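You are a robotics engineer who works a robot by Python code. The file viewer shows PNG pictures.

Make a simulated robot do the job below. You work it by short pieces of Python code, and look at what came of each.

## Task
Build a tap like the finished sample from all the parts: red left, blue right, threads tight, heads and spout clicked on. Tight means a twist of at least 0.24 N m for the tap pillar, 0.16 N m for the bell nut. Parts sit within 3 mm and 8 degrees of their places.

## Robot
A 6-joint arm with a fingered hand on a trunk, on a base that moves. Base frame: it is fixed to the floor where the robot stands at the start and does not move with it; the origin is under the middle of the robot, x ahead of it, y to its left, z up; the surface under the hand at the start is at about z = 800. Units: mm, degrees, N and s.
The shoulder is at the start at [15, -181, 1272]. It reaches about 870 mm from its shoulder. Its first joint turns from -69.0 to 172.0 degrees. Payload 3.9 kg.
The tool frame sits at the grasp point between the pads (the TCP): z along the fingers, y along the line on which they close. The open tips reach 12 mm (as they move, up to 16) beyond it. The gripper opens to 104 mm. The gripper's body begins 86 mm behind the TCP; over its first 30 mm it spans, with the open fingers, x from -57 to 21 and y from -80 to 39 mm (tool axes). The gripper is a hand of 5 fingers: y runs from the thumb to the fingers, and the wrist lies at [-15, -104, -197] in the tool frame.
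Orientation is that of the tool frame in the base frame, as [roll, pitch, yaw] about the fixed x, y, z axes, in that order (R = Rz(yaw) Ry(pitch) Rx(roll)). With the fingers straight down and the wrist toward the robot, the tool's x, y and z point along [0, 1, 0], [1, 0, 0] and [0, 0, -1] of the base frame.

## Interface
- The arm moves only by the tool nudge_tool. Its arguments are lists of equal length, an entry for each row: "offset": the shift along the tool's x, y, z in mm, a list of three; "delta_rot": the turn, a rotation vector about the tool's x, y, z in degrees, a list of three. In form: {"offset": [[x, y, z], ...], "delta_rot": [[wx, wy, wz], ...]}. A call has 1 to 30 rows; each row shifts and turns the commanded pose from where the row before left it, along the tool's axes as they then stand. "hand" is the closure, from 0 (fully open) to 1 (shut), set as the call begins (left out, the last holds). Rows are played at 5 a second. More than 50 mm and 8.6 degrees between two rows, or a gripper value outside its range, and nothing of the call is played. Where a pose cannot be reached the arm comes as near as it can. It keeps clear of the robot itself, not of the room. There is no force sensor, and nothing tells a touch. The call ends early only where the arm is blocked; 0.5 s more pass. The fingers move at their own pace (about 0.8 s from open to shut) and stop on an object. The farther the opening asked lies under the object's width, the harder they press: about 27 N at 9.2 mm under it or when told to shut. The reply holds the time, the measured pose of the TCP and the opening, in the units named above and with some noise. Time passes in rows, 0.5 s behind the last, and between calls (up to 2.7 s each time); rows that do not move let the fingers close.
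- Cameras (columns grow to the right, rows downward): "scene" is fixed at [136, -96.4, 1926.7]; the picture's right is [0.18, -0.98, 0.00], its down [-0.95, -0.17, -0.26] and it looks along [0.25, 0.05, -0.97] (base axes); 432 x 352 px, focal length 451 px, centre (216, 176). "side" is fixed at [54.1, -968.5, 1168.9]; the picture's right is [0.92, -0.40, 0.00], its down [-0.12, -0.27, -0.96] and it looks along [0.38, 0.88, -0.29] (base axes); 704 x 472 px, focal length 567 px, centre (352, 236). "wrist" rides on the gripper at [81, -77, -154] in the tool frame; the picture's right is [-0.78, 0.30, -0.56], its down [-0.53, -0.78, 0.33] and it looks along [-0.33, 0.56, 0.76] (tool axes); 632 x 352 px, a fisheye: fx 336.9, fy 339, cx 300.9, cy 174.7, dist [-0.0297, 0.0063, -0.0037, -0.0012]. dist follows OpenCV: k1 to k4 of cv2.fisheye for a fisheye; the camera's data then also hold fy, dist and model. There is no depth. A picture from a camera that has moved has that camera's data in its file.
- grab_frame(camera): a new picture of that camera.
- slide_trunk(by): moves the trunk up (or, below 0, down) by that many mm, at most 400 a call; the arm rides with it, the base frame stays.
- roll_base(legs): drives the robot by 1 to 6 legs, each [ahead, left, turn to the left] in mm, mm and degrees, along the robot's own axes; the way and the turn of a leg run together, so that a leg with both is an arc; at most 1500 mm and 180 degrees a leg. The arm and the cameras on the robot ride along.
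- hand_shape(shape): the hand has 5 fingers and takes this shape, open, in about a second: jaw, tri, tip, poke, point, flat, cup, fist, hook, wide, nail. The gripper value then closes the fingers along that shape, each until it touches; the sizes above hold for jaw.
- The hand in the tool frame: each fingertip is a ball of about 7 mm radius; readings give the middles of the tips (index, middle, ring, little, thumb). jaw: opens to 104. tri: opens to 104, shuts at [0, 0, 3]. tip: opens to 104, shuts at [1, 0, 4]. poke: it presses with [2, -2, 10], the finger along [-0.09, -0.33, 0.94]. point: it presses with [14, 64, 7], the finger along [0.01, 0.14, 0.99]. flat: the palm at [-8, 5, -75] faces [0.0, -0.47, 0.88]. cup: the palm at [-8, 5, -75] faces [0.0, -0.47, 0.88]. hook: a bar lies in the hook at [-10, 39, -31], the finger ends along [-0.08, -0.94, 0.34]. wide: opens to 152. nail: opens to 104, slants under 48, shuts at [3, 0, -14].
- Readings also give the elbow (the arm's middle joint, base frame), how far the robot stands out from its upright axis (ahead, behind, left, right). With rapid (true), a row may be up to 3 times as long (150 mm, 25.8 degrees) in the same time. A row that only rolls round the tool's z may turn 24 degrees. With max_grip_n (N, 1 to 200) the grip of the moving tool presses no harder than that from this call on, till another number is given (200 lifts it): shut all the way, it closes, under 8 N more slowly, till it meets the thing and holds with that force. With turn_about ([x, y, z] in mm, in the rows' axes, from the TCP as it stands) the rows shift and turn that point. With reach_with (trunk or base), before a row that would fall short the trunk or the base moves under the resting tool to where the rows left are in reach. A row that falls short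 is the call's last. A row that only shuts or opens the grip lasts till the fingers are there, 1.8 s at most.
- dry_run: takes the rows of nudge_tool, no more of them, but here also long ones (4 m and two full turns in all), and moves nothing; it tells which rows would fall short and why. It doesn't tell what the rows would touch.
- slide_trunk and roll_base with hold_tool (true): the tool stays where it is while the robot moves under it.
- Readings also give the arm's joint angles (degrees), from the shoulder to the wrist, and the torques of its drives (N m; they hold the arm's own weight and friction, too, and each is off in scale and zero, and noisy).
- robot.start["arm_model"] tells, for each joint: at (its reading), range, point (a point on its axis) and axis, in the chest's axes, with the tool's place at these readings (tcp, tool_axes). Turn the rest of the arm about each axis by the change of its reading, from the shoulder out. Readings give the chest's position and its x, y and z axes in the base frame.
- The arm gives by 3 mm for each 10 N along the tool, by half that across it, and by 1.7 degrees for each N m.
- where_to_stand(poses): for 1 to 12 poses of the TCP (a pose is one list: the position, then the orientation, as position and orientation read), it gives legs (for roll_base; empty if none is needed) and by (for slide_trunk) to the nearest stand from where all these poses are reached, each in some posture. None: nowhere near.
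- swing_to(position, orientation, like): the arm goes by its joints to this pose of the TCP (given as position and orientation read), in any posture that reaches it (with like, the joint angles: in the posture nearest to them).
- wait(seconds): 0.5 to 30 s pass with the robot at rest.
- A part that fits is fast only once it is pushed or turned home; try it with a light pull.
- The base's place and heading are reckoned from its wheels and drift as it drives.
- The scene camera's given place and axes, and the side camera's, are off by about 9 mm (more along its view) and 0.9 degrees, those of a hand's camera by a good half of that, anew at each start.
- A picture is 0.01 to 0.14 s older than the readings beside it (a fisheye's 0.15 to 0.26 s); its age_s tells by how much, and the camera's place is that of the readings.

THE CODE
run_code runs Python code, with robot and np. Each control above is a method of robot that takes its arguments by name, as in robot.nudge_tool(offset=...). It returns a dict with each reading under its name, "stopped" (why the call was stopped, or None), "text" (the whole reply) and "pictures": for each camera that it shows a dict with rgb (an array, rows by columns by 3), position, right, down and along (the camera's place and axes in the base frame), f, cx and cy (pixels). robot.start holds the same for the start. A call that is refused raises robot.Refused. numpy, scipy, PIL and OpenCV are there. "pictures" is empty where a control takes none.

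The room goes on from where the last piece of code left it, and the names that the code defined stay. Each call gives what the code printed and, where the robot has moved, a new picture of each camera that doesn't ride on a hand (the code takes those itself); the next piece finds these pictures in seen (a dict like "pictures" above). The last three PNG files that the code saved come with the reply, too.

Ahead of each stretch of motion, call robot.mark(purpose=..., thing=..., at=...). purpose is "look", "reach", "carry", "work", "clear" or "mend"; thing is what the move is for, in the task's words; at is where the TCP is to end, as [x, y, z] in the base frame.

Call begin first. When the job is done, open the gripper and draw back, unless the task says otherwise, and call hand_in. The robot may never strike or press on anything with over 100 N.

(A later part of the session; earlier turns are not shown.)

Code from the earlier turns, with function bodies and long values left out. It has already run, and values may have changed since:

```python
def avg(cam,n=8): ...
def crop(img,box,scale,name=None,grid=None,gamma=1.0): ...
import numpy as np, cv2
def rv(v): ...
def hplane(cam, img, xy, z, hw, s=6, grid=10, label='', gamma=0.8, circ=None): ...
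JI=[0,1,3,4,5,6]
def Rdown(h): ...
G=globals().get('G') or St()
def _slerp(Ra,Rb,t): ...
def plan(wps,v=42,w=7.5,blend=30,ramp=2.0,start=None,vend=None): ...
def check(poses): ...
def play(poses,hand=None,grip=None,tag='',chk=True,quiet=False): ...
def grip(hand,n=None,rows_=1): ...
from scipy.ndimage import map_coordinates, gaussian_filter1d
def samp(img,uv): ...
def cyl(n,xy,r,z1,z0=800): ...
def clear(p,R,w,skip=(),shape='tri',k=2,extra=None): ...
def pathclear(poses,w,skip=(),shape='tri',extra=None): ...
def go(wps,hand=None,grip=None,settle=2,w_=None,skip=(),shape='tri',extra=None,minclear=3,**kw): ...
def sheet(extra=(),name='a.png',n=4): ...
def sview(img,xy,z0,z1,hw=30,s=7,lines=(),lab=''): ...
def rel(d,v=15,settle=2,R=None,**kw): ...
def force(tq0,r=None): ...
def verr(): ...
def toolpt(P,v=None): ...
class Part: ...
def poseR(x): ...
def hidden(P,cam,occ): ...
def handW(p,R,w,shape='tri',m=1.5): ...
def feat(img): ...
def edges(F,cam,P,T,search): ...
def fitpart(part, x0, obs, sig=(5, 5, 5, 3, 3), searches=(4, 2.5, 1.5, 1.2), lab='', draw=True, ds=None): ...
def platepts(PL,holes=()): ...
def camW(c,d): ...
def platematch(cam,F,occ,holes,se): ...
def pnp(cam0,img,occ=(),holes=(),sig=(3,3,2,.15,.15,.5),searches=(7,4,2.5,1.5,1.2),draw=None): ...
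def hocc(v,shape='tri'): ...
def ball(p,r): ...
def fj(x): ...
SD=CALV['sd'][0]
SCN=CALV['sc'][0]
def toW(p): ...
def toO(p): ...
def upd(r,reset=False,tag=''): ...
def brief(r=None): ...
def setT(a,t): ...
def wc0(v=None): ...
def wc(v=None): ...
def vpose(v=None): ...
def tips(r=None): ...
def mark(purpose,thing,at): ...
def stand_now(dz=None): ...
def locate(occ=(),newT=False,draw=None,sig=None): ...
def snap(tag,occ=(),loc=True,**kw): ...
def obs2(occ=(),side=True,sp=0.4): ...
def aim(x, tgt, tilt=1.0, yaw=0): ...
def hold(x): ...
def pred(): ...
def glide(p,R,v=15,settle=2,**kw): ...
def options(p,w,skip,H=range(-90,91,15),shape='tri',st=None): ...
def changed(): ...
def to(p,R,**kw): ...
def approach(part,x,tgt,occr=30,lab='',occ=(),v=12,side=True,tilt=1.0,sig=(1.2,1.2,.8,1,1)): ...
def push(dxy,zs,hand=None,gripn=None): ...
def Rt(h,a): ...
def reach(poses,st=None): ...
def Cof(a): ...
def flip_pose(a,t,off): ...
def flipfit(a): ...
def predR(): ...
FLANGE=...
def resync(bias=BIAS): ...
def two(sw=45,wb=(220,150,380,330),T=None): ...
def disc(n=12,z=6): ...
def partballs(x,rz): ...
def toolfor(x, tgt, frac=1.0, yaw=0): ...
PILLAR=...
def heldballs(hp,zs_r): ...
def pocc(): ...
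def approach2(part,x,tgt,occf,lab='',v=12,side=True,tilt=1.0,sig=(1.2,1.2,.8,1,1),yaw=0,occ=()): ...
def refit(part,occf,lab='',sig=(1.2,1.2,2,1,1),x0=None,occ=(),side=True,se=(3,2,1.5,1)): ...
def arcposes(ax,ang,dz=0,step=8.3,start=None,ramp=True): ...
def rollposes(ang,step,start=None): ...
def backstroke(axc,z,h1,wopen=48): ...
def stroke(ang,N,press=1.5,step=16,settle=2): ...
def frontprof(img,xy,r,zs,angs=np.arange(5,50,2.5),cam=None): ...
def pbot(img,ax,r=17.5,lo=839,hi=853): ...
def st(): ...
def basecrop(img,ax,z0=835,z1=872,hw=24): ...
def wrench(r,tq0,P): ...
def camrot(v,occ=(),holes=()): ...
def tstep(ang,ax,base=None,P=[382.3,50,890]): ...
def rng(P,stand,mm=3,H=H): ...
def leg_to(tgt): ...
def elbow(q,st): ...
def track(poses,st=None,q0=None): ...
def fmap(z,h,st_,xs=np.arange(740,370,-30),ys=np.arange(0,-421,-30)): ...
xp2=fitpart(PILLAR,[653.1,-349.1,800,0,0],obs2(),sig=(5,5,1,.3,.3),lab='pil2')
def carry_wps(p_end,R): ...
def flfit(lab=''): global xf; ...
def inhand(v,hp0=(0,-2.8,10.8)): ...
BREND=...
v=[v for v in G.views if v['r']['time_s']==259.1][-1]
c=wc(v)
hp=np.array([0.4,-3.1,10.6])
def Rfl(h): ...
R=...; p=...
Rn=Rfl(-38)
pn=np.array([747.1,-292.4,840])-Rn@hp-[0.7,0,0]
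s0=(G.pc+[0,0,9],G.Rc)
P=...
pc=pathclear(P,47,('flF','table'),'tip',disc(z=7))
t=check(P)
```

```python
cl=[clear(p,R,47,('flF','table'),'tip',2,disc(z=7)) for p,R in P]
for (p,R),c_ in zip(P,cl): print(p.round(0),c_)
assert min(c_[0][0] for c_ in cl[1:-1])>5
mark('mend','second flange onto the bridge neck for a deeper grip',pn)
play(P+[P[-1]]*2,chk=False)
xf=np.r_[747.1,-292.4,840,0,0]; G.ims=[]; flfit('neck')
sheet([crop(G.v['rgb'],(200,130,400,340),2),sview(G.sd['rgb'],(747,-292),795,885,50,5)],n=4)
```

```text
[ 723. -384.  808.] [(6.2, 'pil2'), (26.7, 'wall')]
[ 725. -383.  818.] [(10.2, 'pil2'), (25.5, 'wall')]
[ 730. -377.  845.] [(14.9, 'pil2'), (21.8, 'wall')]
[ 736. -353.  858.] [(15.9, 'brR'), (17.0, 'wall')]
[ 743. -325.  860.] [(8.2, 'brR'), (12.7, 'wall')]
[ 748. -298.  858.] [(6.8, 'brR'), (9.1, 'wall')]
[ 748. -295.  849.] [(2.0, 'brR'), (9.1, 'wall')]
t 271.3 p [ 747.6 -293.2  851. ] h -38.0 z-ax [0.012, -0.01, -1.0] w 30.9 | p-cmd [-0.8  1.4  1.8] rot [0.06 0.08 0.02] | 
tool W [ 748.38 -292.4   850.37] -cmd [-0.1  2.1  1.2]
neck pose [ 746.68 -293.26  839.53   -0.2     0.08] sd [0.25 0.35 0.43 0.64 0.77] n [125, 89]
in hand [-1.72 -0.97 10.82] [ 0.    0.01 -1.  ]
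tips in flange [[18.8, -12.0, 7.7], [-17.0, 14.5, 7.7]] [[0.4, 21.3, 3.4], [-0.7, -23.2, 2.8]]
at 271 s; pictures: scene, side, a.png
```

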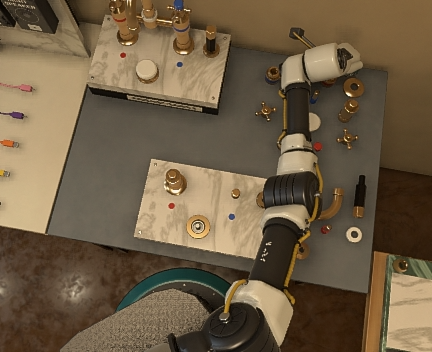

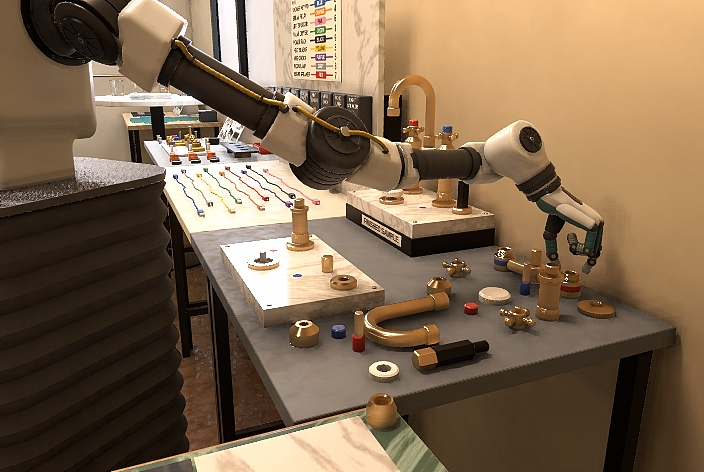

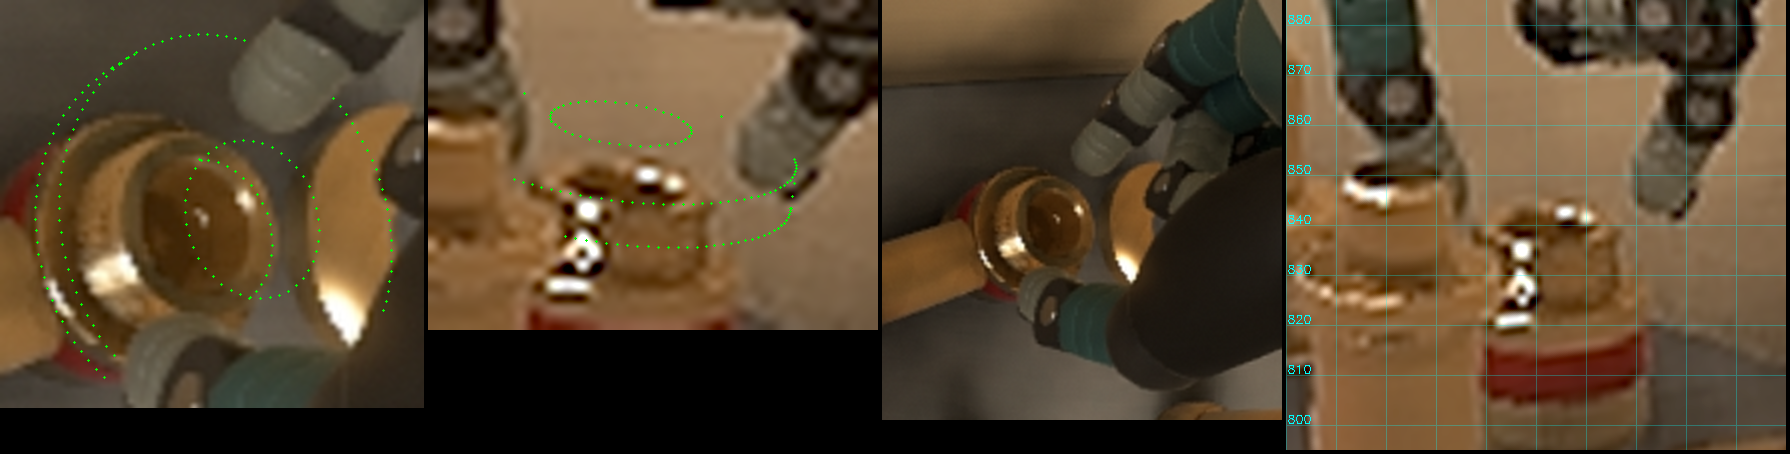

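```python
G.ims=[]; sc=changed()
u=SD.atz(np.array([596.5,305.]),811); print(u)
xf=fitpart(FLANGE,[u[0],u[1],800,0,0],obs2([(PILLAR,xp2)])+[(SCN,sc['rgb'],[],0.4)],sig=(8,8,.5,.2,.2),searches=(8,6,4,2.5,1.5,1.2),lab='flF')
sheet(n=3)
cyl('flF',xf,28,812); cyl('pil2',xp2,17.5,885)
for h in (-30,-38,-44,-50):
    R=Rdown(h)@rv([2,0,0]); p1=np.r_[xf[:2],811]+R[:,1]*[20,20,0]; p2=np.array([747,-292.4,851])+R[:,1]*[20,20,0]; p3=np.array([747,-292.4,846])+R[:,1]*[2,2,0]
    print(h,R[:,1].round(3),clear(p1,R,24,('flF','table'),'tip'),clear(p2,R,24,('flF','brR'),'tip'),clear(p3,R,62,('flF','brR'),'tip'),[reach([(p1,R),(p2,R),(p3,R)],stand_now(dz))[0] for dz in (-34,-70,-100)])
```

```text
[ 737.62 -366.79  811.  ]
flF pose [ 738.65 -364.2   799.45   -0.02    0.05] sd [0.19 0.2  0.18 0.19 0.19] n [84, 207, 231]
-30 [ 0.86 -0.5  -0.04] [(1.9, 'wall'), (40.0, 'pil2')] [(-6.5, 'wall'), (17.8, 'bridge.bar')] [(0.3, 'wall'), (14.6, 'cartB')] [array([-20., -20.,   6.]), array([-20.,   2.,  16.]), array([-20.,  10.,  22.])]
-38 [ 0.79 -0.61 -0.04] [(7.0, 'wall'), (39.6, 'brR')] [(-1.3, 'wall'), (17.8, 'bridge.bar')] [(4.9, 'wall'), (16.5, 'cartB')] [array([-20., -20.,   0.]), array([-20.,  -3.,  12.]), array([-20.,   7.,  18.])]
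-44 [ 0.72 -0.69 -0.04] [(11.6, 'wall'), (38.6, 'brR')] [(3.2, 'wall'), (17.8, 'bridge.bar')] [(8.9, 'wall'), (19.0, 'cartB')] [array([-20., -20.,  -7.]), array([-20., -11.,   8.]), array([-20.,   3.,  15.])]
-50 [ 0.64 -0.77 -0.04] [(16.7, 'wall'), (37.6, 'brR')] [(8.3, 'wall'), (17.8, 'bridge.bar')] [(13.4, 'wall'), (19.5, 'bridge.bar')] [array([-20., -20., -20.]), array([-20., -20.,   2.]), array([-20.,  -3.,  10.])]
at 271 s; pictures: c.png, a.png
```

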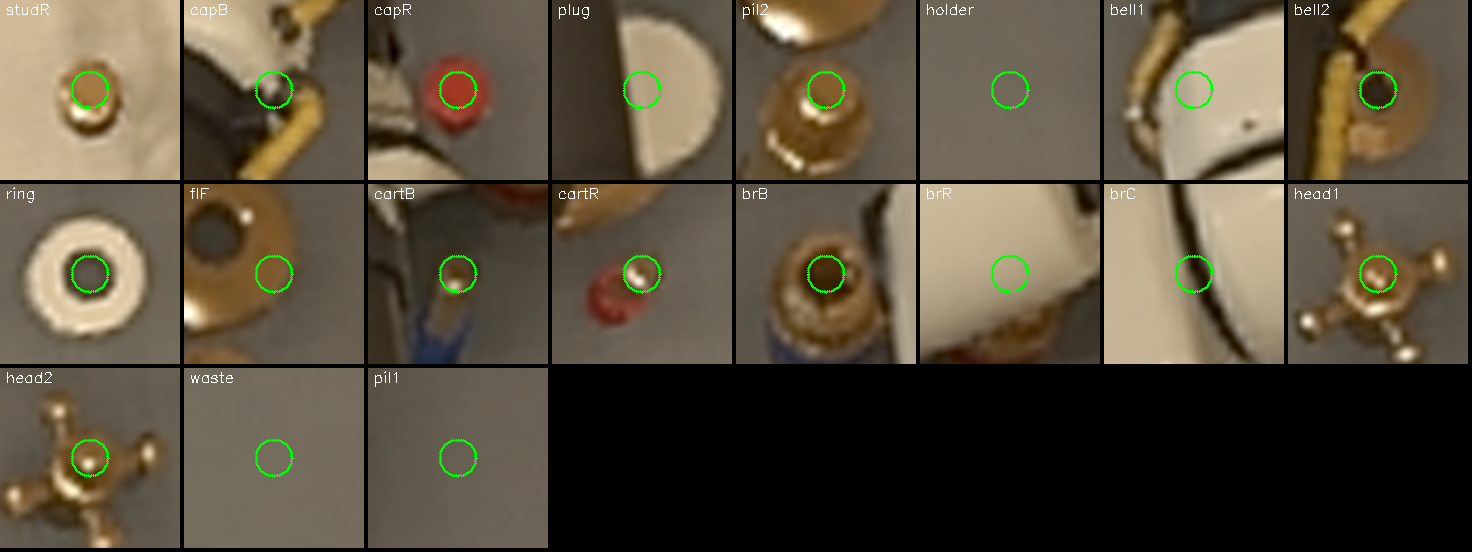

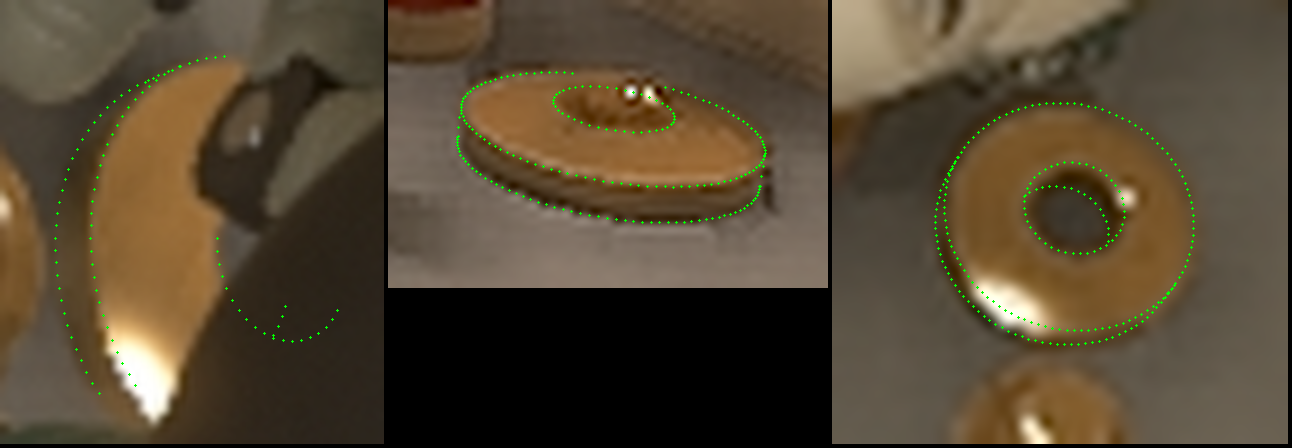

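```python
Ra=Rdown(-44)@rv([2,0,0]); p1=np.r_[xf[:2],811]+Ra[:,1]*[20.5,20.5,0]; p2=np.array([747,-292.4,851])+Ra[:,1]*[20,20,0]
for dz in (-120,-140,-160): print(dz,reach([(p1,Ra),(p2,Ra)],stand_now(dz))[0])
mark('mend','second flange',p1)
rel([-4,-8,20],v=20,settle=0,hand=1-24/104)
pc0=(G.pc.copy(),G.Rc.copy())
r=robot.slide_trunk(by=-110,hold_tool=True); upd(r); brief(); print(stand_now())
wps=[(np.array([750,-345,866.]),Ra),(p1+[-1,0,20],Ra)]
go(wps,shape='tip',v=30,settle=3,w_=24)
snap('flF',loc=False); G.ims=[]
xf=fitpart(FLANGE,xf,obs2([(PILLAR,xp2)]),sig=(3,3,.5,.3,.3),searches=(4,3,2,1.5,1),lab='flF'); print(toolpt(xf[:3]).round(1),tips()[[0,4]].round(1),G.r['fingertips'][::4])
sheet([crop(G.v['rgb'],(200,150,400,350),3)],n=3)
```

```text
-120 [-20.   7.]
-140 [-5. 11.]
-160 [ 2. 13.]
t 272.6 p [ 744.3 -302.   871.6] h -38.0 z-ax [0.012, -0.01, -1.0] w 21.0 | p-cmd [-0.2  0.5  2.4] rot [0.06 0.08 0.02] | 
t 275.0 p [ 743.5 -301.8  874.1] h -38.0 z-ax [0.012, -0.01, -1.0] w 21.4 | p-cmd [-1.   0.7  4.9] rot [0.06 0.08 0.02] | 
(np.float64(-60.32782602106568), np.float64(-10.121500461273236), np.float64(38.22215060726791), -147.42268041237114)
clear [(8.2, 'flF'), (12.2, 'wall'), (16.3, 'brR')] 5
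t 277.0 p [ 752.2 -376.4  833.2] h -44.2 z-ax [-0.03, 0.022, -0.999] w 21.4 | p-cmd [-0.2  2.   2.2] rot [-0.15  0.28 -0.18] | 
tool W [ 753.59 -376.01  834.27] -cmd [1.2 2.4 3.3]
flF pose [ 738.13 -364.63  799.76   -0.07    0.18] sd [0.12 0.16 0.18 0.27 0.27] n [172, 202]
[ -2.5 -17.7  35.2] [[ 765.2 -388.8  829. ]
 [ 739.8 -362.9  831.8]] [[-1.1, 17.4, 4.6], [-0.2, -18.9, 3.2]]
at 277 s; pictures: scene, side, a.png
```

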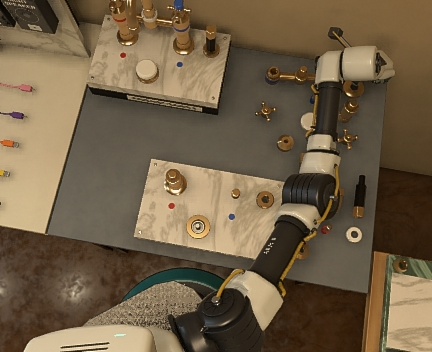

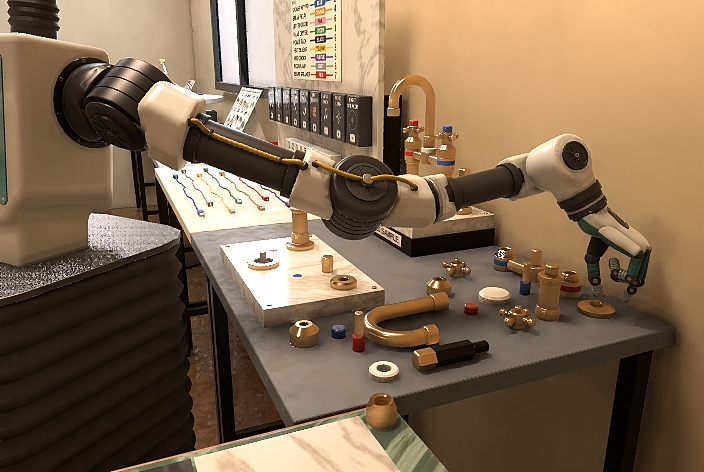

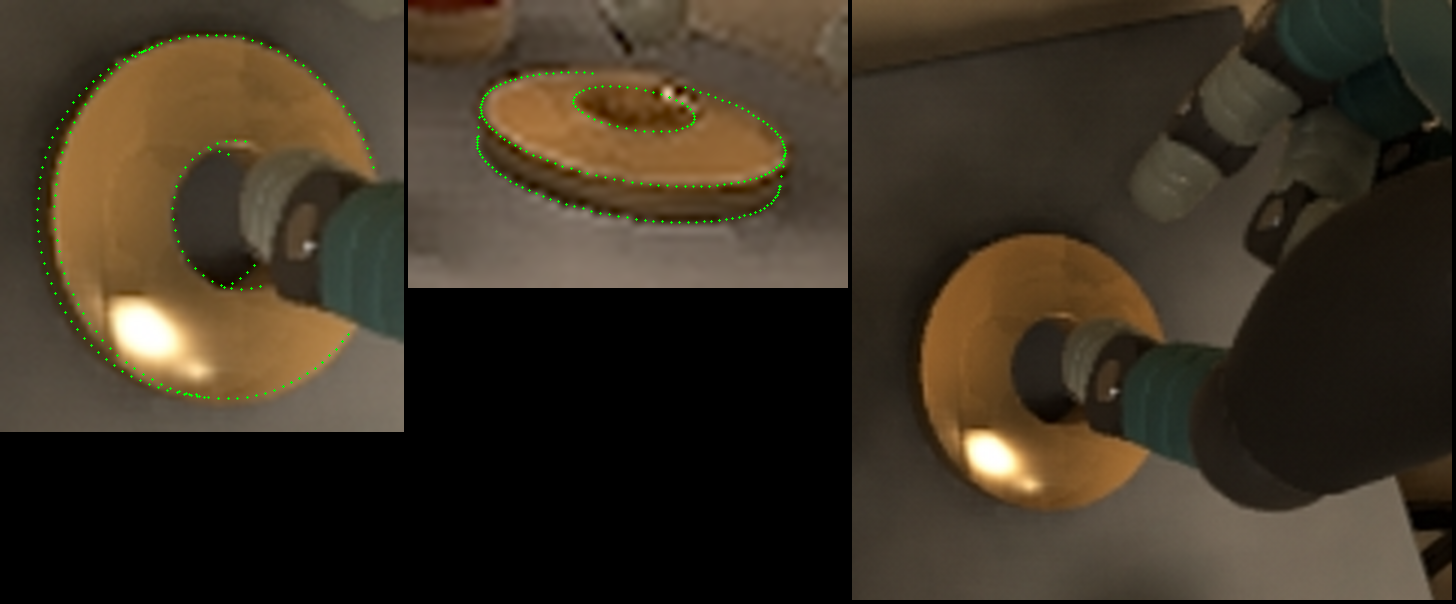

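```python
print(check([(G.pc+[-0.8,-2.5,-27],G.Rc)]),G.r['joint angles'])
rel([-1.0,-2.4,-10],v=6,settle=3)
snap('flF',loc=False); G.ims=[]
xf=fitpart(FLANGE,xf,obs2([(PILLAR,xp2)]),sig=(3,3,.5,.3,.3),searches=(3,2,1.5,1),lab='flF'); print(toolpt(xf[:3]).round(1),(tips()[[0,4]]-xf[:3]).round(1),G.r['fingertips'][::4])
sheet([crop(G.v['rgb'],(200,150,400,350),3),sview(G.sd['rgb'],xf,790,860,45,7)],n=4)
```

```text
None [45.7, 56.1, 0.0, 45.0, 15.3, -73.2, 48.4]
t 278.5 p [ 751.3 -380.5  823.5] h -44.2 z-ax [-0.03, 0.022, -0.999] w 21.4 | p-cmd [-0.   0.3  2.5] rot [-0.15  0.28 -0.18] | 
tool W [ 750.93 -380.24  824.03] -cmd [-0.5  0.6  3. ]
flF pose [ 737.15 -364.83  800.13   -0.08    0.23] sd [0.11 0.14 0.19 0.27 0.27] n [177, 189]
[  1.6 -19.7  24.7] [[ 25.4 -28.2  18.7]
 [ -0.   -2.3  21.4]] [[-1.1, 17.4, 4.6], [-0.2, -18.9, 3.2]]
at 279 s; pictures: scene, side, a.png
```

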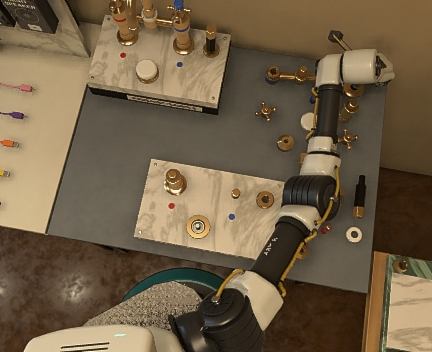

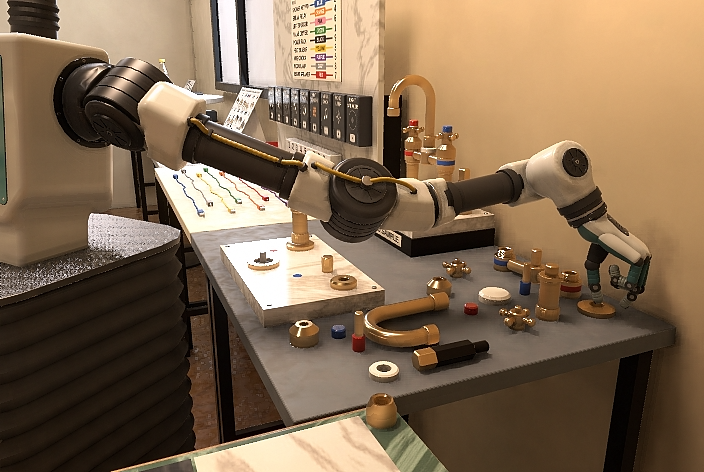

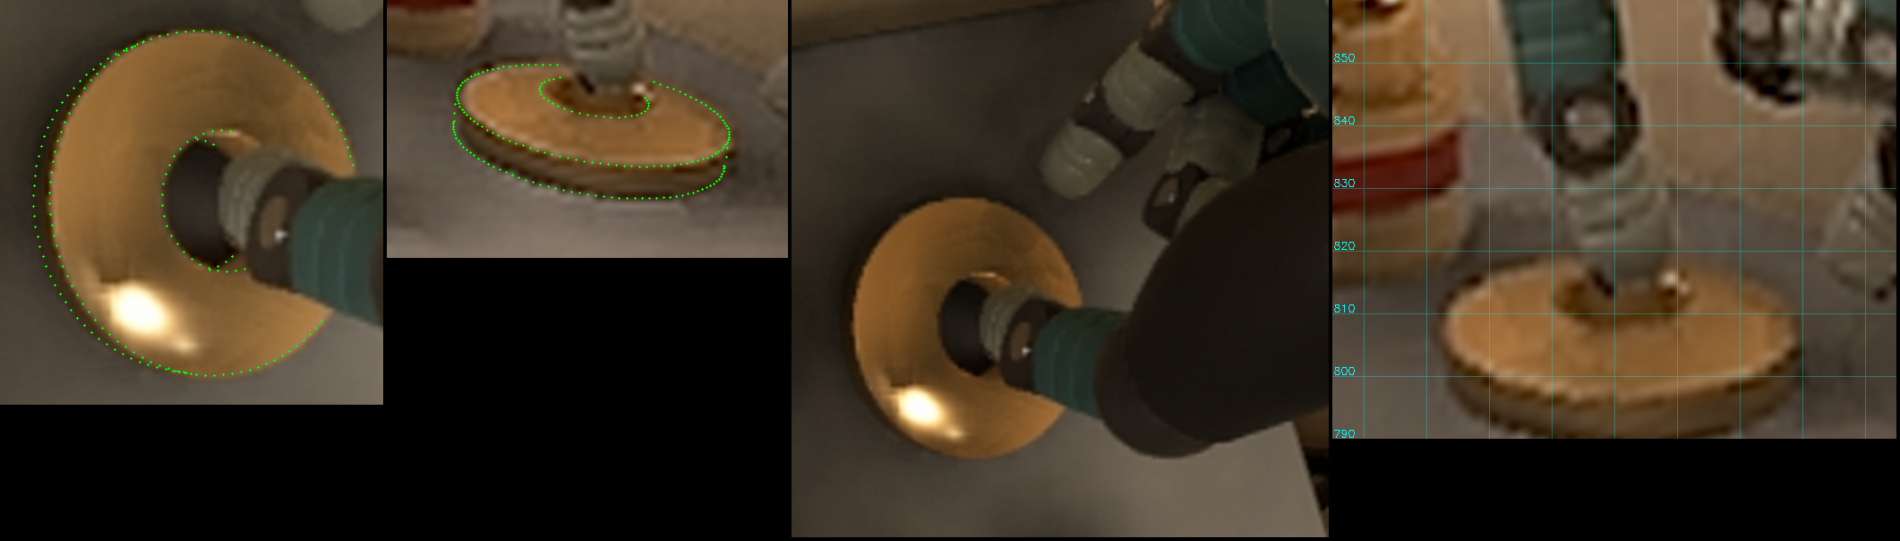

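```python
Ra=Rdown(-44)@rv([-1.2,0,0]); p0=G.pc.copy()
P=[(p0+[0.8,1.3,-3],_slerp(G.Rc,Ra,0.6)),(p0+[0.8,1.3,-8],Ra),(p0+[0.8,1.3,-13],Ra),(p0+[0.8,1.3,-16],Ra)]; tq=np.array(G.r['joint torques'])
play(P+[P[-1]]*2,chk=False); print(force(tq).round(1))
G.ims=[]; flfit('down')
assert toolpt(xf[:3])[2]<13
grip(1.0,7); flfit('pinched')
sheet([crop(G.v['rgb'],(200,150,400,350),3),sview(G.sd['rgb'],xf,790,860,45,7)],n=3)
```

```text
t 279.9 p [ 751.6 -378.4  812.1] h -44.1 z-ax [0.013, -0.015, -1.0] w 22.2 | p-cmd [-0.6  1.1  7.1] rot [-0.    0.14 -0.08] | 
[-0.6  1.6  4.9]
tool W [ 752.19 -378.49  811.75] -cmd [0.  1.  6.8]
down pose [ 738.24 -365.29  800.25   -0.33   -0.51] sd [0.12 0.18 0.2  0.49 0.5 ] n [166, 182]
in hand [ -0.24 -19.45  11.09] [-0.    0.01 -1.  ]
tips in flange [[25.8, -26.2, 6.9], [0.6, 0.1, 7.6]] [[-1.1, 17.4, 4.6], [0.2, -19.0, 3.5]]
t 281.5 p [ 751.2 -378.1  812.5] h -44.1 z-ax [0.013, -0.015, -1.0] w 10.6 | p-cmd [-1.   1.4  7.5] rot [-0.    0.14 -0.08] | 
tool W [ 751.79 -378.21  812.11] -cmd [-0.4  1.3  7.1]
pinched pose [ 735.92 -364.9   800.72   -0.31   -0.9 ] sd [0.14 0.22 0.23 0.62 0.59] n [142, 179]
in hand [ -1.51 -20.88  10.98] [-0.01  0.01 -1.  ]
tips in flange [[24.8, -19.7, 7.9], [4.3, -1.2, 7.9]] [[1.6, 10.7, 3.2], [0.6, -16.9, 3.1]]
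at 281 s; pictures: scene, side, a.png
```

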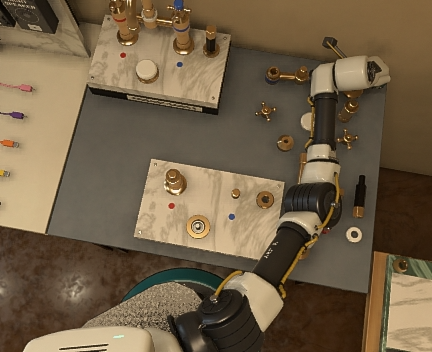

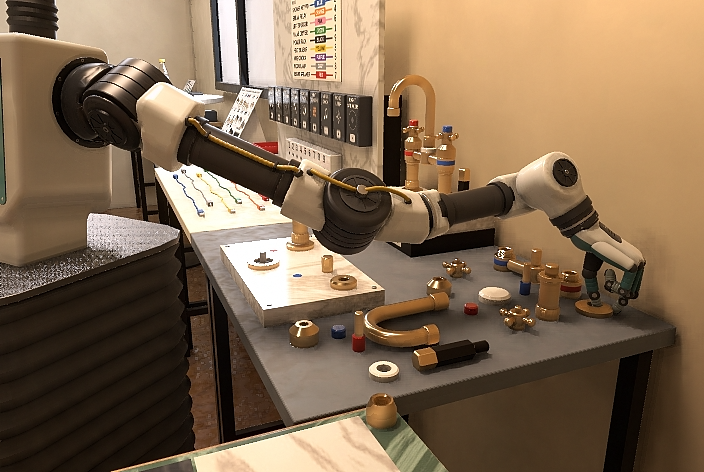

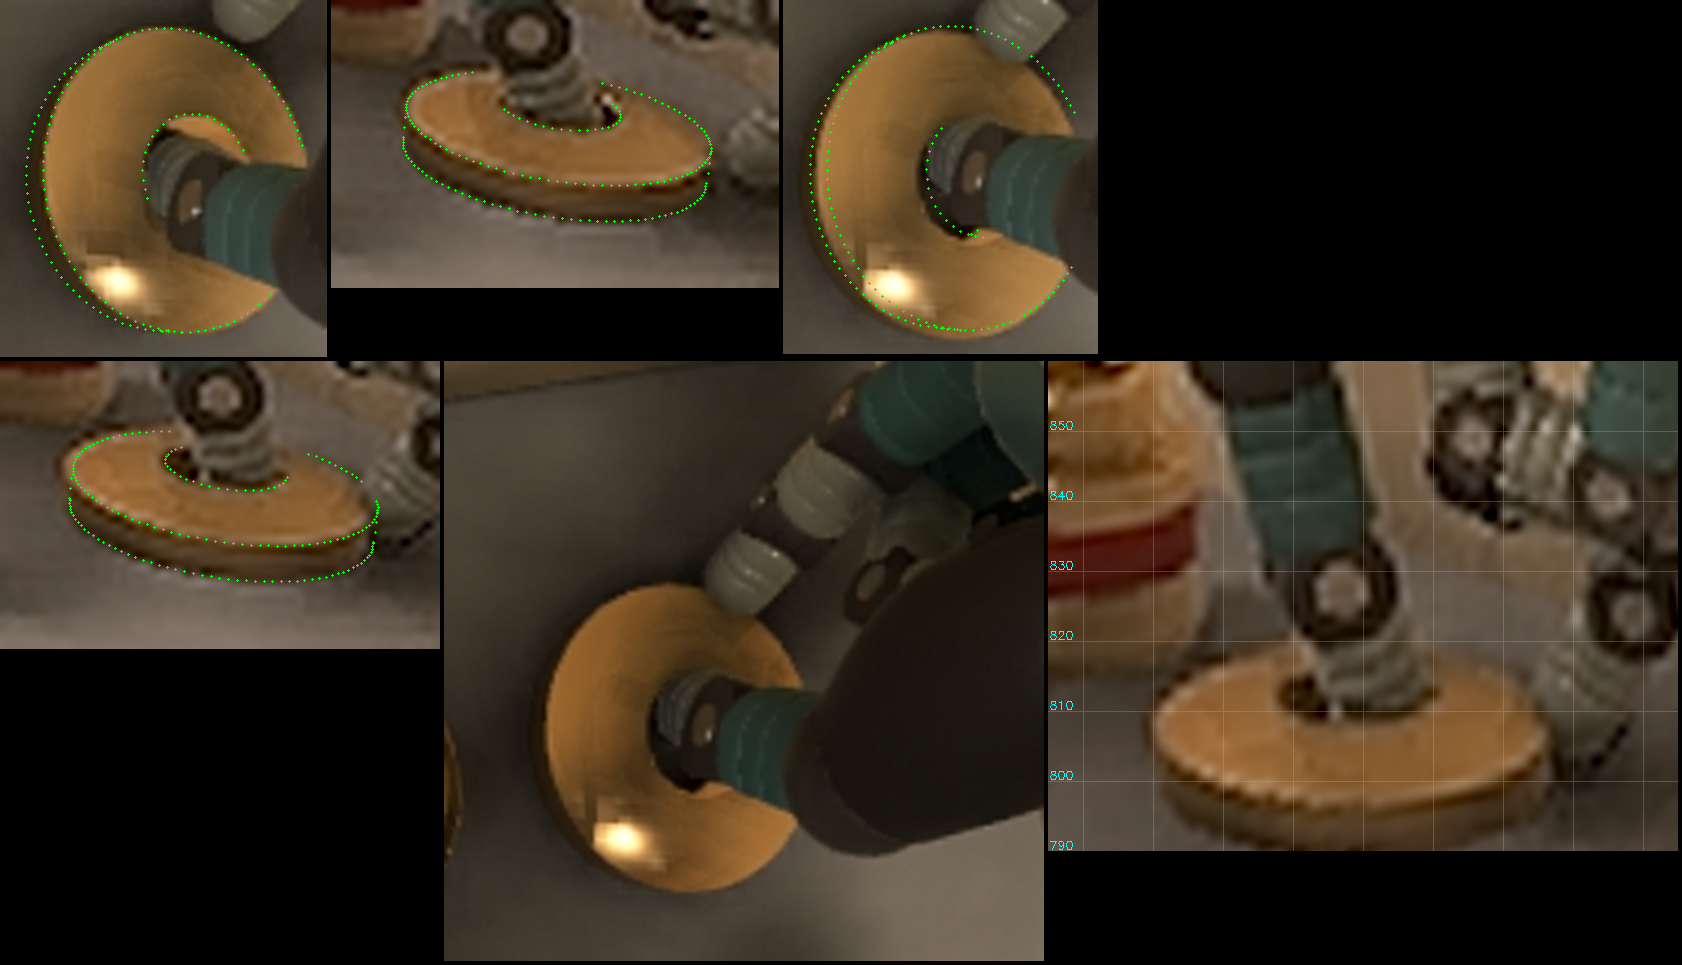

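```python
G.ims=[]; xf=fitpart(FLANGE,xf+[-1.2,0,-0.5,0,0],obs2([(PILLAR,xp2)]),sig=(2,2,.5,.5,.5),searches=(3,2,1.5,1),lab='pinched'); hold(xf)
play([(G.pc+[0,0,5],G.Rc),(G.pc+[0,0,12],G.Rc),(G.pc+[0,0,12],G.Rc)],chk=False)
snap('flF',loc=False); xf=fitpart(FLANGE,pred(),obs2([(PILLAR,xp2)]),sig=(2,2,3,4,4),searches=(4,3,2,1.5,1),lab='lifted'); hold(xf); print(G.r['fingertips'][::4])
sheet([crop(G.v['rgb'],(200,150,400,350),3),sview(G.sd['rgb'],xf,790,860,45,7)],n=3)
```

```text
pinched pose [ 735.61 -362.81  800.14   -0.32   -0.7 ] sd [0.11 0.16 0.19 0.37 0.4 ] n [163, 175]
in hand [ -0.22 -22.57  11.53] [-0.01  0.01 -1.  ]
t 282.6 p [ 750.9 -377.5  821.5] h -44.2 z-ax [0.009, -0.016, -1.0] w 5.6 | p-cmd [-1.3  2.   4.5] rot [-0.08  0.35 -0.18] | 
tool W [ 750.84 -378.64  820.85] -cmd [-1.4  0.9  3.8]
lifted pose [ 738.13 -363.84  808.11   -0.17   -3.19] sd [0.16 0.25 0.27 0.74 0.72] n [150, 152]
in hand [  1.81 -19.68  12.34] [-0.04 -0.02 -1.  ]
[[2.1, 3.7, 3.2], [1.3, -9.0, 2.1]]
at 283 s; pictures: scene, side, a.png
```

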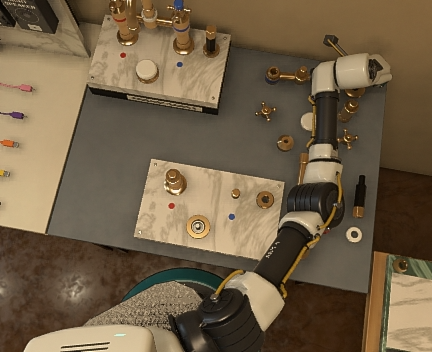

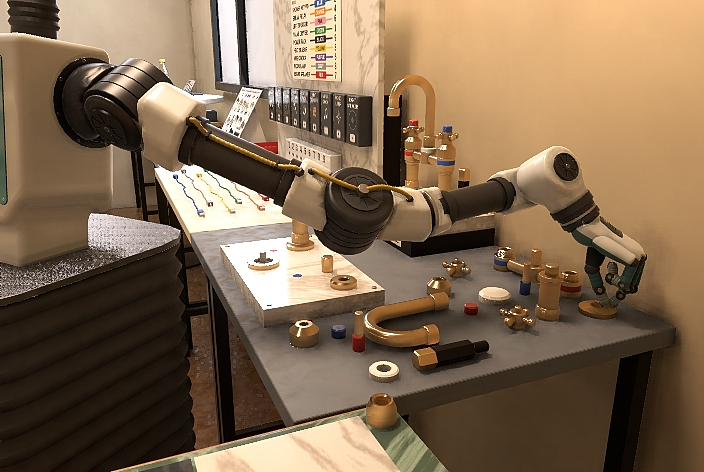

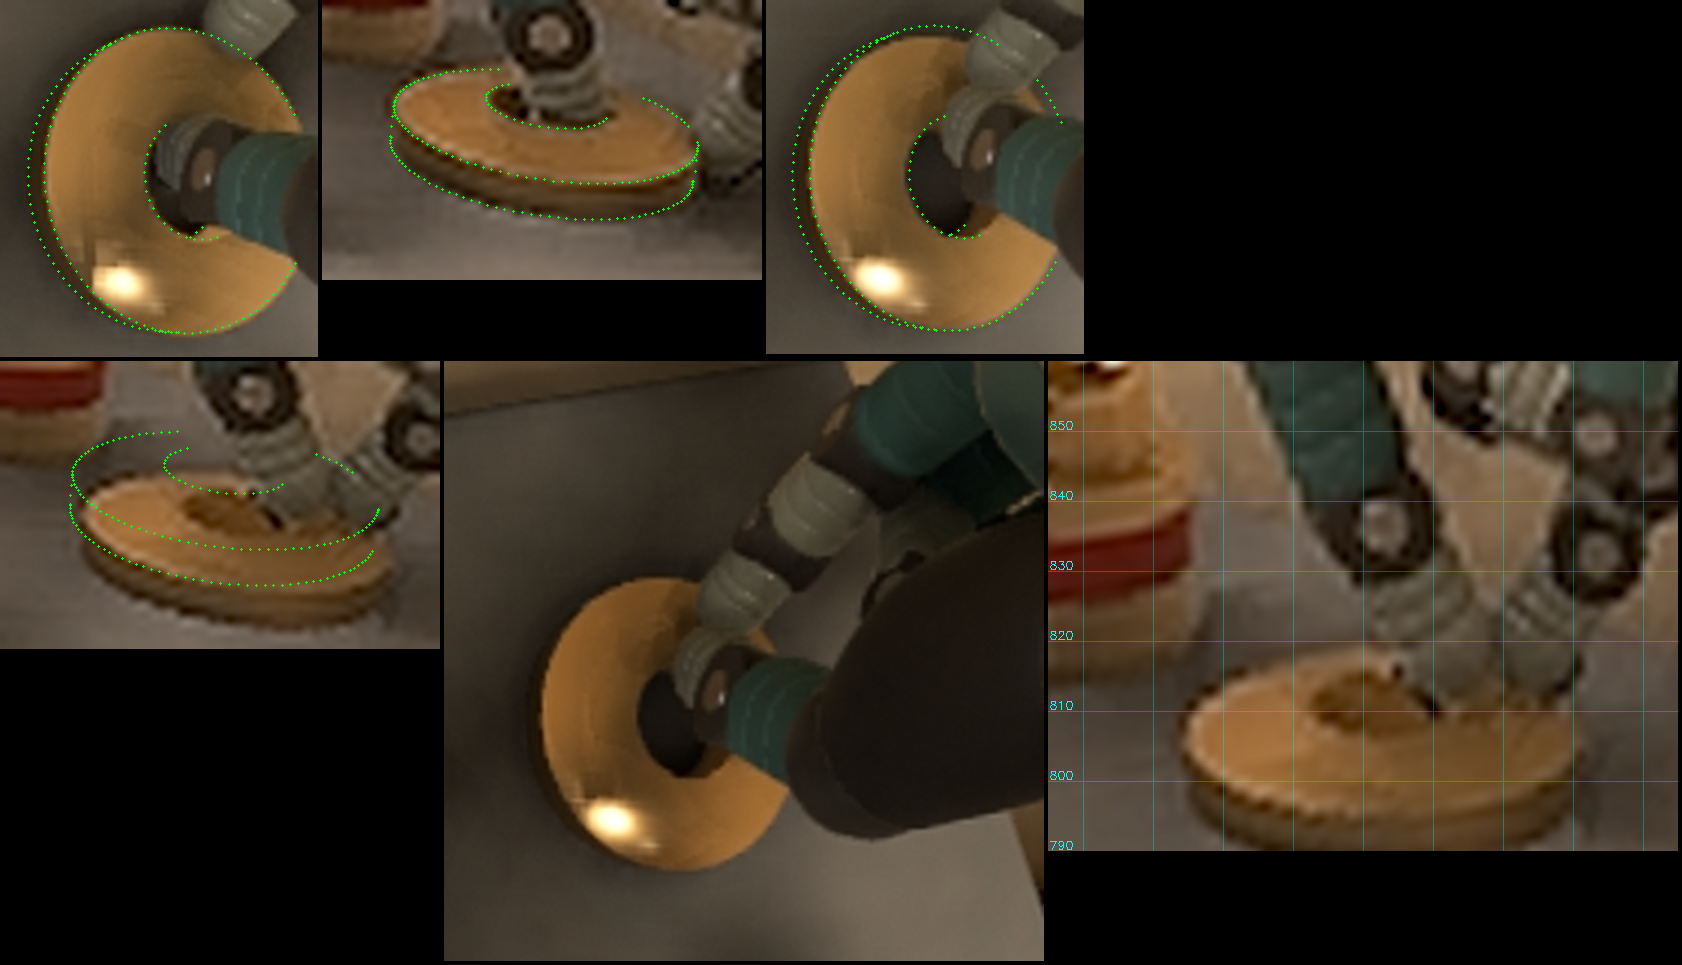

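```python
G.ims=[]; xf=fitpart(FLANGE,[738,-364.5,800,0,0],obs2([(PILLAR,xp2)]),sig=(4,4,.4,.2,.2),searches=(4,3,2,1.5,1),lab='flF'); print((tips()[[0,4]]-xf[:3]).round(1))
sc=avg('scene',6)
def edge_y(cam,img,xs,y0=-454,z=800,hw=10):
    out=[]
    for x in xs:
        t=np.arange(y0-hw,y0+hw,0.1); X,T=np.meshgrid(np.arange(x-6,x+6.1,1.),t); uv=cam.proj(np.stack([X,T,np.full_like(X,z)],-1))
        if uv.min()<1 or uv[...,0].max()>img.shape[1]-2 or uv[...,1].max()>img.shape[0]-2: out.append(None); continue
        a=samp(img,uv).mean(1); g=np.linalg.norm(gaussian_filter1d(a,6,axis=0,order=1),axis=1); out.append(round(float(t[g.argmax()]),1))
    return out
xs=(560,620,680,740,780)
print('scene',edge_y(SCN,sc['rgb'],xs)); print('side',edge_y(SD,G.sd['rgb'],xs))
v=[v for v in G.views if v['r']['time_s']==259.1][-1]; print('wrist',edge_y(wc(v),v['rgb'],xs))
sheet([hplane(wc(v),v['rgb'],(700,-420),800,90,3,grid=20),hplane(SD,G.sd['rgb'],(700,-420),800,90,3,grid=20),crop(G.sd['rgb'],(500,280,690,400),3)],n=3)
```

```text
flF pose [ 736.85 -367.18  800.19    0.01    0.02] sd [0.11 0.14 0.19 0.19 0.19] n [160, 174]
[[ 18.1 -12.6  17.5]
 [  8.5  -4.3  18.4]]
scene [-453.3, -453.0, -453.0, -454.6, -462.8]
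side [-456.7, -456.8, -456.0, -458.2, -459.5]
wrist [None, None, -447.2, -451.4, -452.1]
at 283 s; pictures: a.png
```

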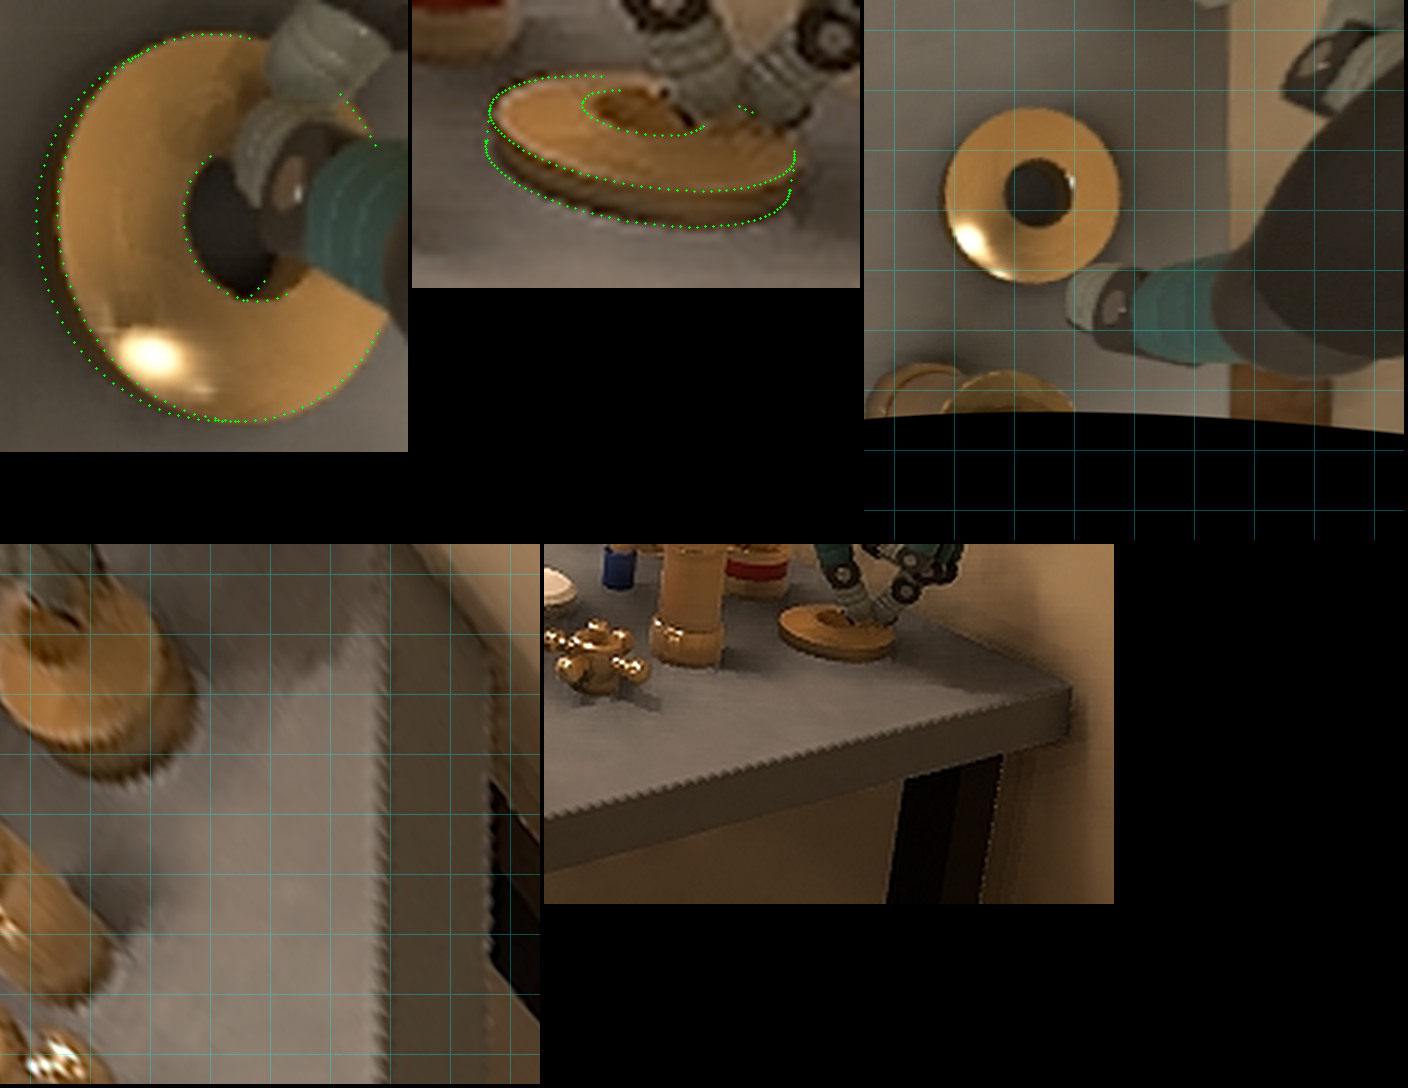

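```python
for X in (680,700,720):
    for h in (-45,-55,-65,-75):
        R=Rdown(h)@rv([6,0,0]); p=np.array([X,-433,809])+R[:,1]*[20,20,0]
        m,q=reach([(p,R),(p+[0,0,30],R)]); print(X,h,m,q[0][JI].round(0),clear(p,R,24,('flF','table'),'tip'),elbow(q[0],stand_now())[0])
```

```text
680 -45 [9. 6.] [ 21.  66.  51.  36. -70.  53.] [(45.7, 'pil2'), (69.5, 'wall')] [[ 317. -334. 1008.]]
680 -55 [12.  9.] [ 27.  63.  48.  28. -74.  60.] [(44.6, 'pil2'), (61.1, 'wall')] [[ 327. -317. 1001.]]
680 -65 [14. 13.] [ 34.  60.  42.  20. -78.  66.] [(44.1, 'pil2'), (46.7, 'wall')] [[ 339. -297. 1000.]]
680 -75 [ 6. 11.] [ 42.  57.  34.  11. -80.  72.] [(34.0, 'wall'), (44.0, 'pil2')] [[ 355. -273. 1007.]]
700 -45 [ 4. 10.] [ 44.  59.  32.  21. -66.  41.] [(49.5, 'wall'), (52.2, 'pil2')] [[ 355. -280. 1016.]]
700 -55 [-3.  4.] [ 51.  56.  25.  11. -67.  49.] [(41.1, 'wall'), (51.7, 'pil2')] [[ 367. -261. 1025.]]
700 -65 [-20.  -6.] [ 64.  54.   9.  -3. -63.  57.] [(26.7, 'wall'), (51.7, 'pil2')] [[ 386. -236. 1059.]]
700 -75 [-20. -20.] [ 58.  53.  17.  -1. -71.  68.] [(14.0, 'wall'), (51.4, 'pil2')] [[ 380. -239. 1038.]]
720 -45 [-20. -20.] [ 55.  55.  22.  13. -61.  37.] [(29.5, 'wall'), (62.2, 'pil2')] [[ 374. -253. 1034.]]
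720 -55 [-20. -20.] [ 55.  54.  21.   8. -64.  47.] [(21.1, 'wall'), (59.9, 'pil2')] [[ 376. -246. 1033.]]
720 -65 [-20. -20.] [ 70.  52.   2.  -7. -58.  56.] [(6.7, 'wall'), (58.3, 'pil2')] [[ 393. -223. 1077.]]
720 -75 [-20. -20.] [ 70.  51.   2. -10. -62.  67.] [(-6.0, 'wall'), (57.5, 'pil2')] [[ 394. -219. 1075.]]
at 283 s; pictures: none, as the robot has not moved
```

```python
TH=np.array([0,-19,3.3]); bias=np.array([-0.5,1,3.3])
def bythumb(T,R): return (np.array(T,float)-R@TH-bias,R)
Ra=Rdown(-44)@rv([-2.5,0,0]); c0=xf[:2]+Ra[:2,1]*1.0
mark('mend','second flange, slid to the table edge for a deeper grip',[682,-451,810])
P=[(G.pc+[0,0,3],G.Rc),bythumb(np.r_[c0,822],Ra),bythumb(np.r_[c0,821],Ra),bythumb(np.r_[c0,815],Ra),bythumb(np.r_[c0,809],Ra)]
play(P+[P[-1]]*2,hand=1-23.5/104)
G.ims=[]; flfit('in hole')
sheet([crop(G.v['rgb'],(200,150,400,350),2),sview(G.sd['rgb'],xf,790,860,45,5)],n=4)
```

```text
t 284.4 p [ 750.5 -381.1  813.3] h -44.2 z-ax [0.03, -0.029, -0.999] w 23.3 | p-cmd [-1.1  0.8  3.4] rot [ 0.07  0.07 -0.18] | 
tool W [ 751.45 -381.02  812.54] -cmd [-0.2  0.9  2.7]
in hole pose [ 737.85 -367.73  800.15   -0.31   -0.22] sd [0.13 0.18 0.2  0.47 0.51] n [168, 179]
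in hand [  0.08 -19.54  11.56] [ 0.    0.04 -1.  ]
tips in flange [[26.8, -26.1, 9.2], [-0.4, 1.0, 8.5]] [[0.0, 18.2, 3.7], [0.5, -20.2, 3.0]]
at 284 s; pictures: scene, side, a.png
```

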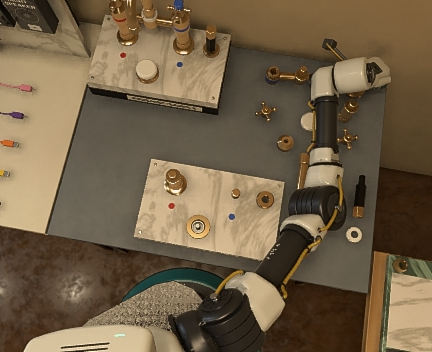

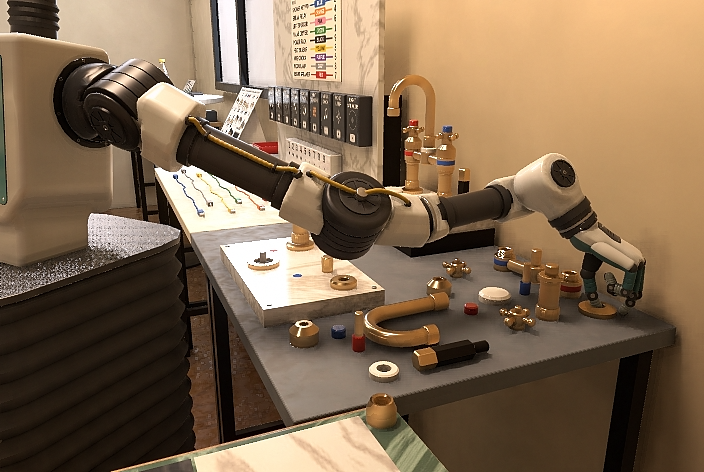

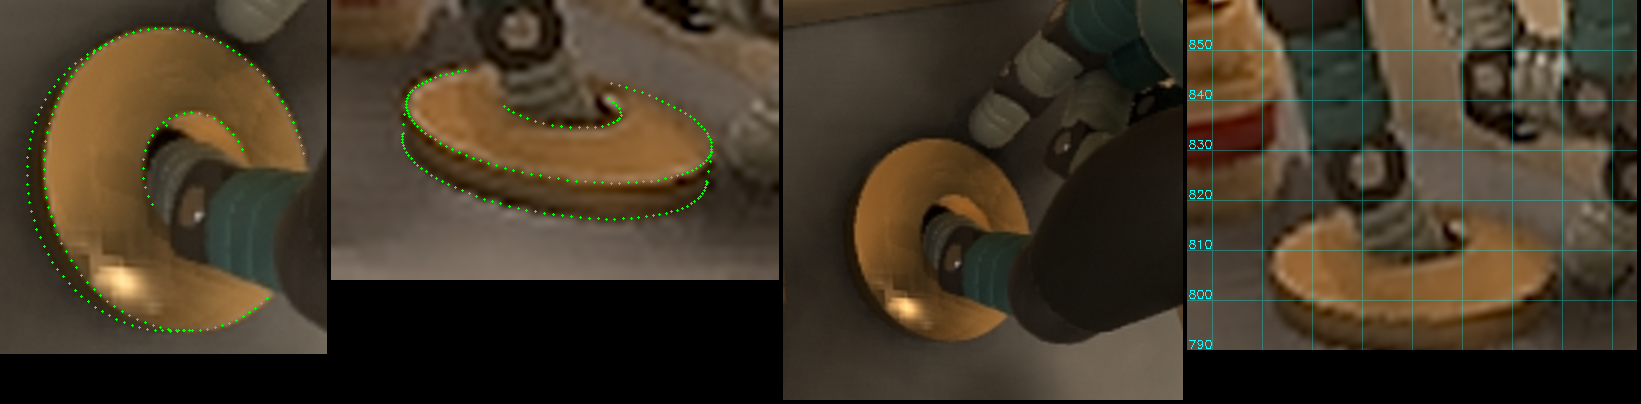

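```python
def Rr(h,a=-2.5): return Rdown(h)@rv([a,0,0])
wps=[bythumb([712,-404,809],Rr(-50)),bythumb([671,-431,809],Rr(-65))]
go(wps,shape='tip',skip=('flF','table'),v=12,w=4,blend=20,w_=24,settle=3)
xf=np.array([674,-429,800,0,0.]); G.ims=[]; snap('flF',loc=False)
xf=fitpart(FLANGE,xf,obs2(),sig=(4,4,.5,.3,.3),searches=(5,4,3,2,1.5,1),lab='flF'); hold(xf); print((tips()[[0,4]]-xf[:3]).round(1),tips()[[0,4]].round(1))
print(edge_y(wc(),G.v['rgb'],(640,660,720,740)))
sheet([crop(G.v['rgb'],(170,100,420,350),2),hplane(wc(),G.v['rgb'],(680,-440),800,60,4,grid=10),sview(G.sd['rgb'],xf,780,860,55,5)],n=3)
```

```text
clear [(14.9, 'wall'), (20.2, 'pil2'), (41.4, 'brR')] 11
t 287.6 p [ 679.8 -445.5  811.6] h -65.2 z-ax [0.02, -0.035, -0.999] w 24.5 | p-cmd [0.3 3.6 1.7] rot [ 0.27 -0.1  -0.18] | 
tool W [ 679.36 -445.62  812.55] -cmd [-0.1  3.4  2.7]
flF pose [ 671.91 -429.06  800.68   -0.      0.08] sd [0.14 0.16 0.18 0.28 0.28] n [141, 173]
in hand [  0.18 -18.61  11.16] [ 0.    0.04 -1.  ]
[[ 15.1 -33.2   8.9]
 [ -1.7   1.4   9.3]] [[ 687.  -462.3  809.6]
 [ 670.2 -427.7  810. ]]
[-446.6, -459.4, -453.3, -453.4]
at 288 s; pictures: scene, side, a.png
```

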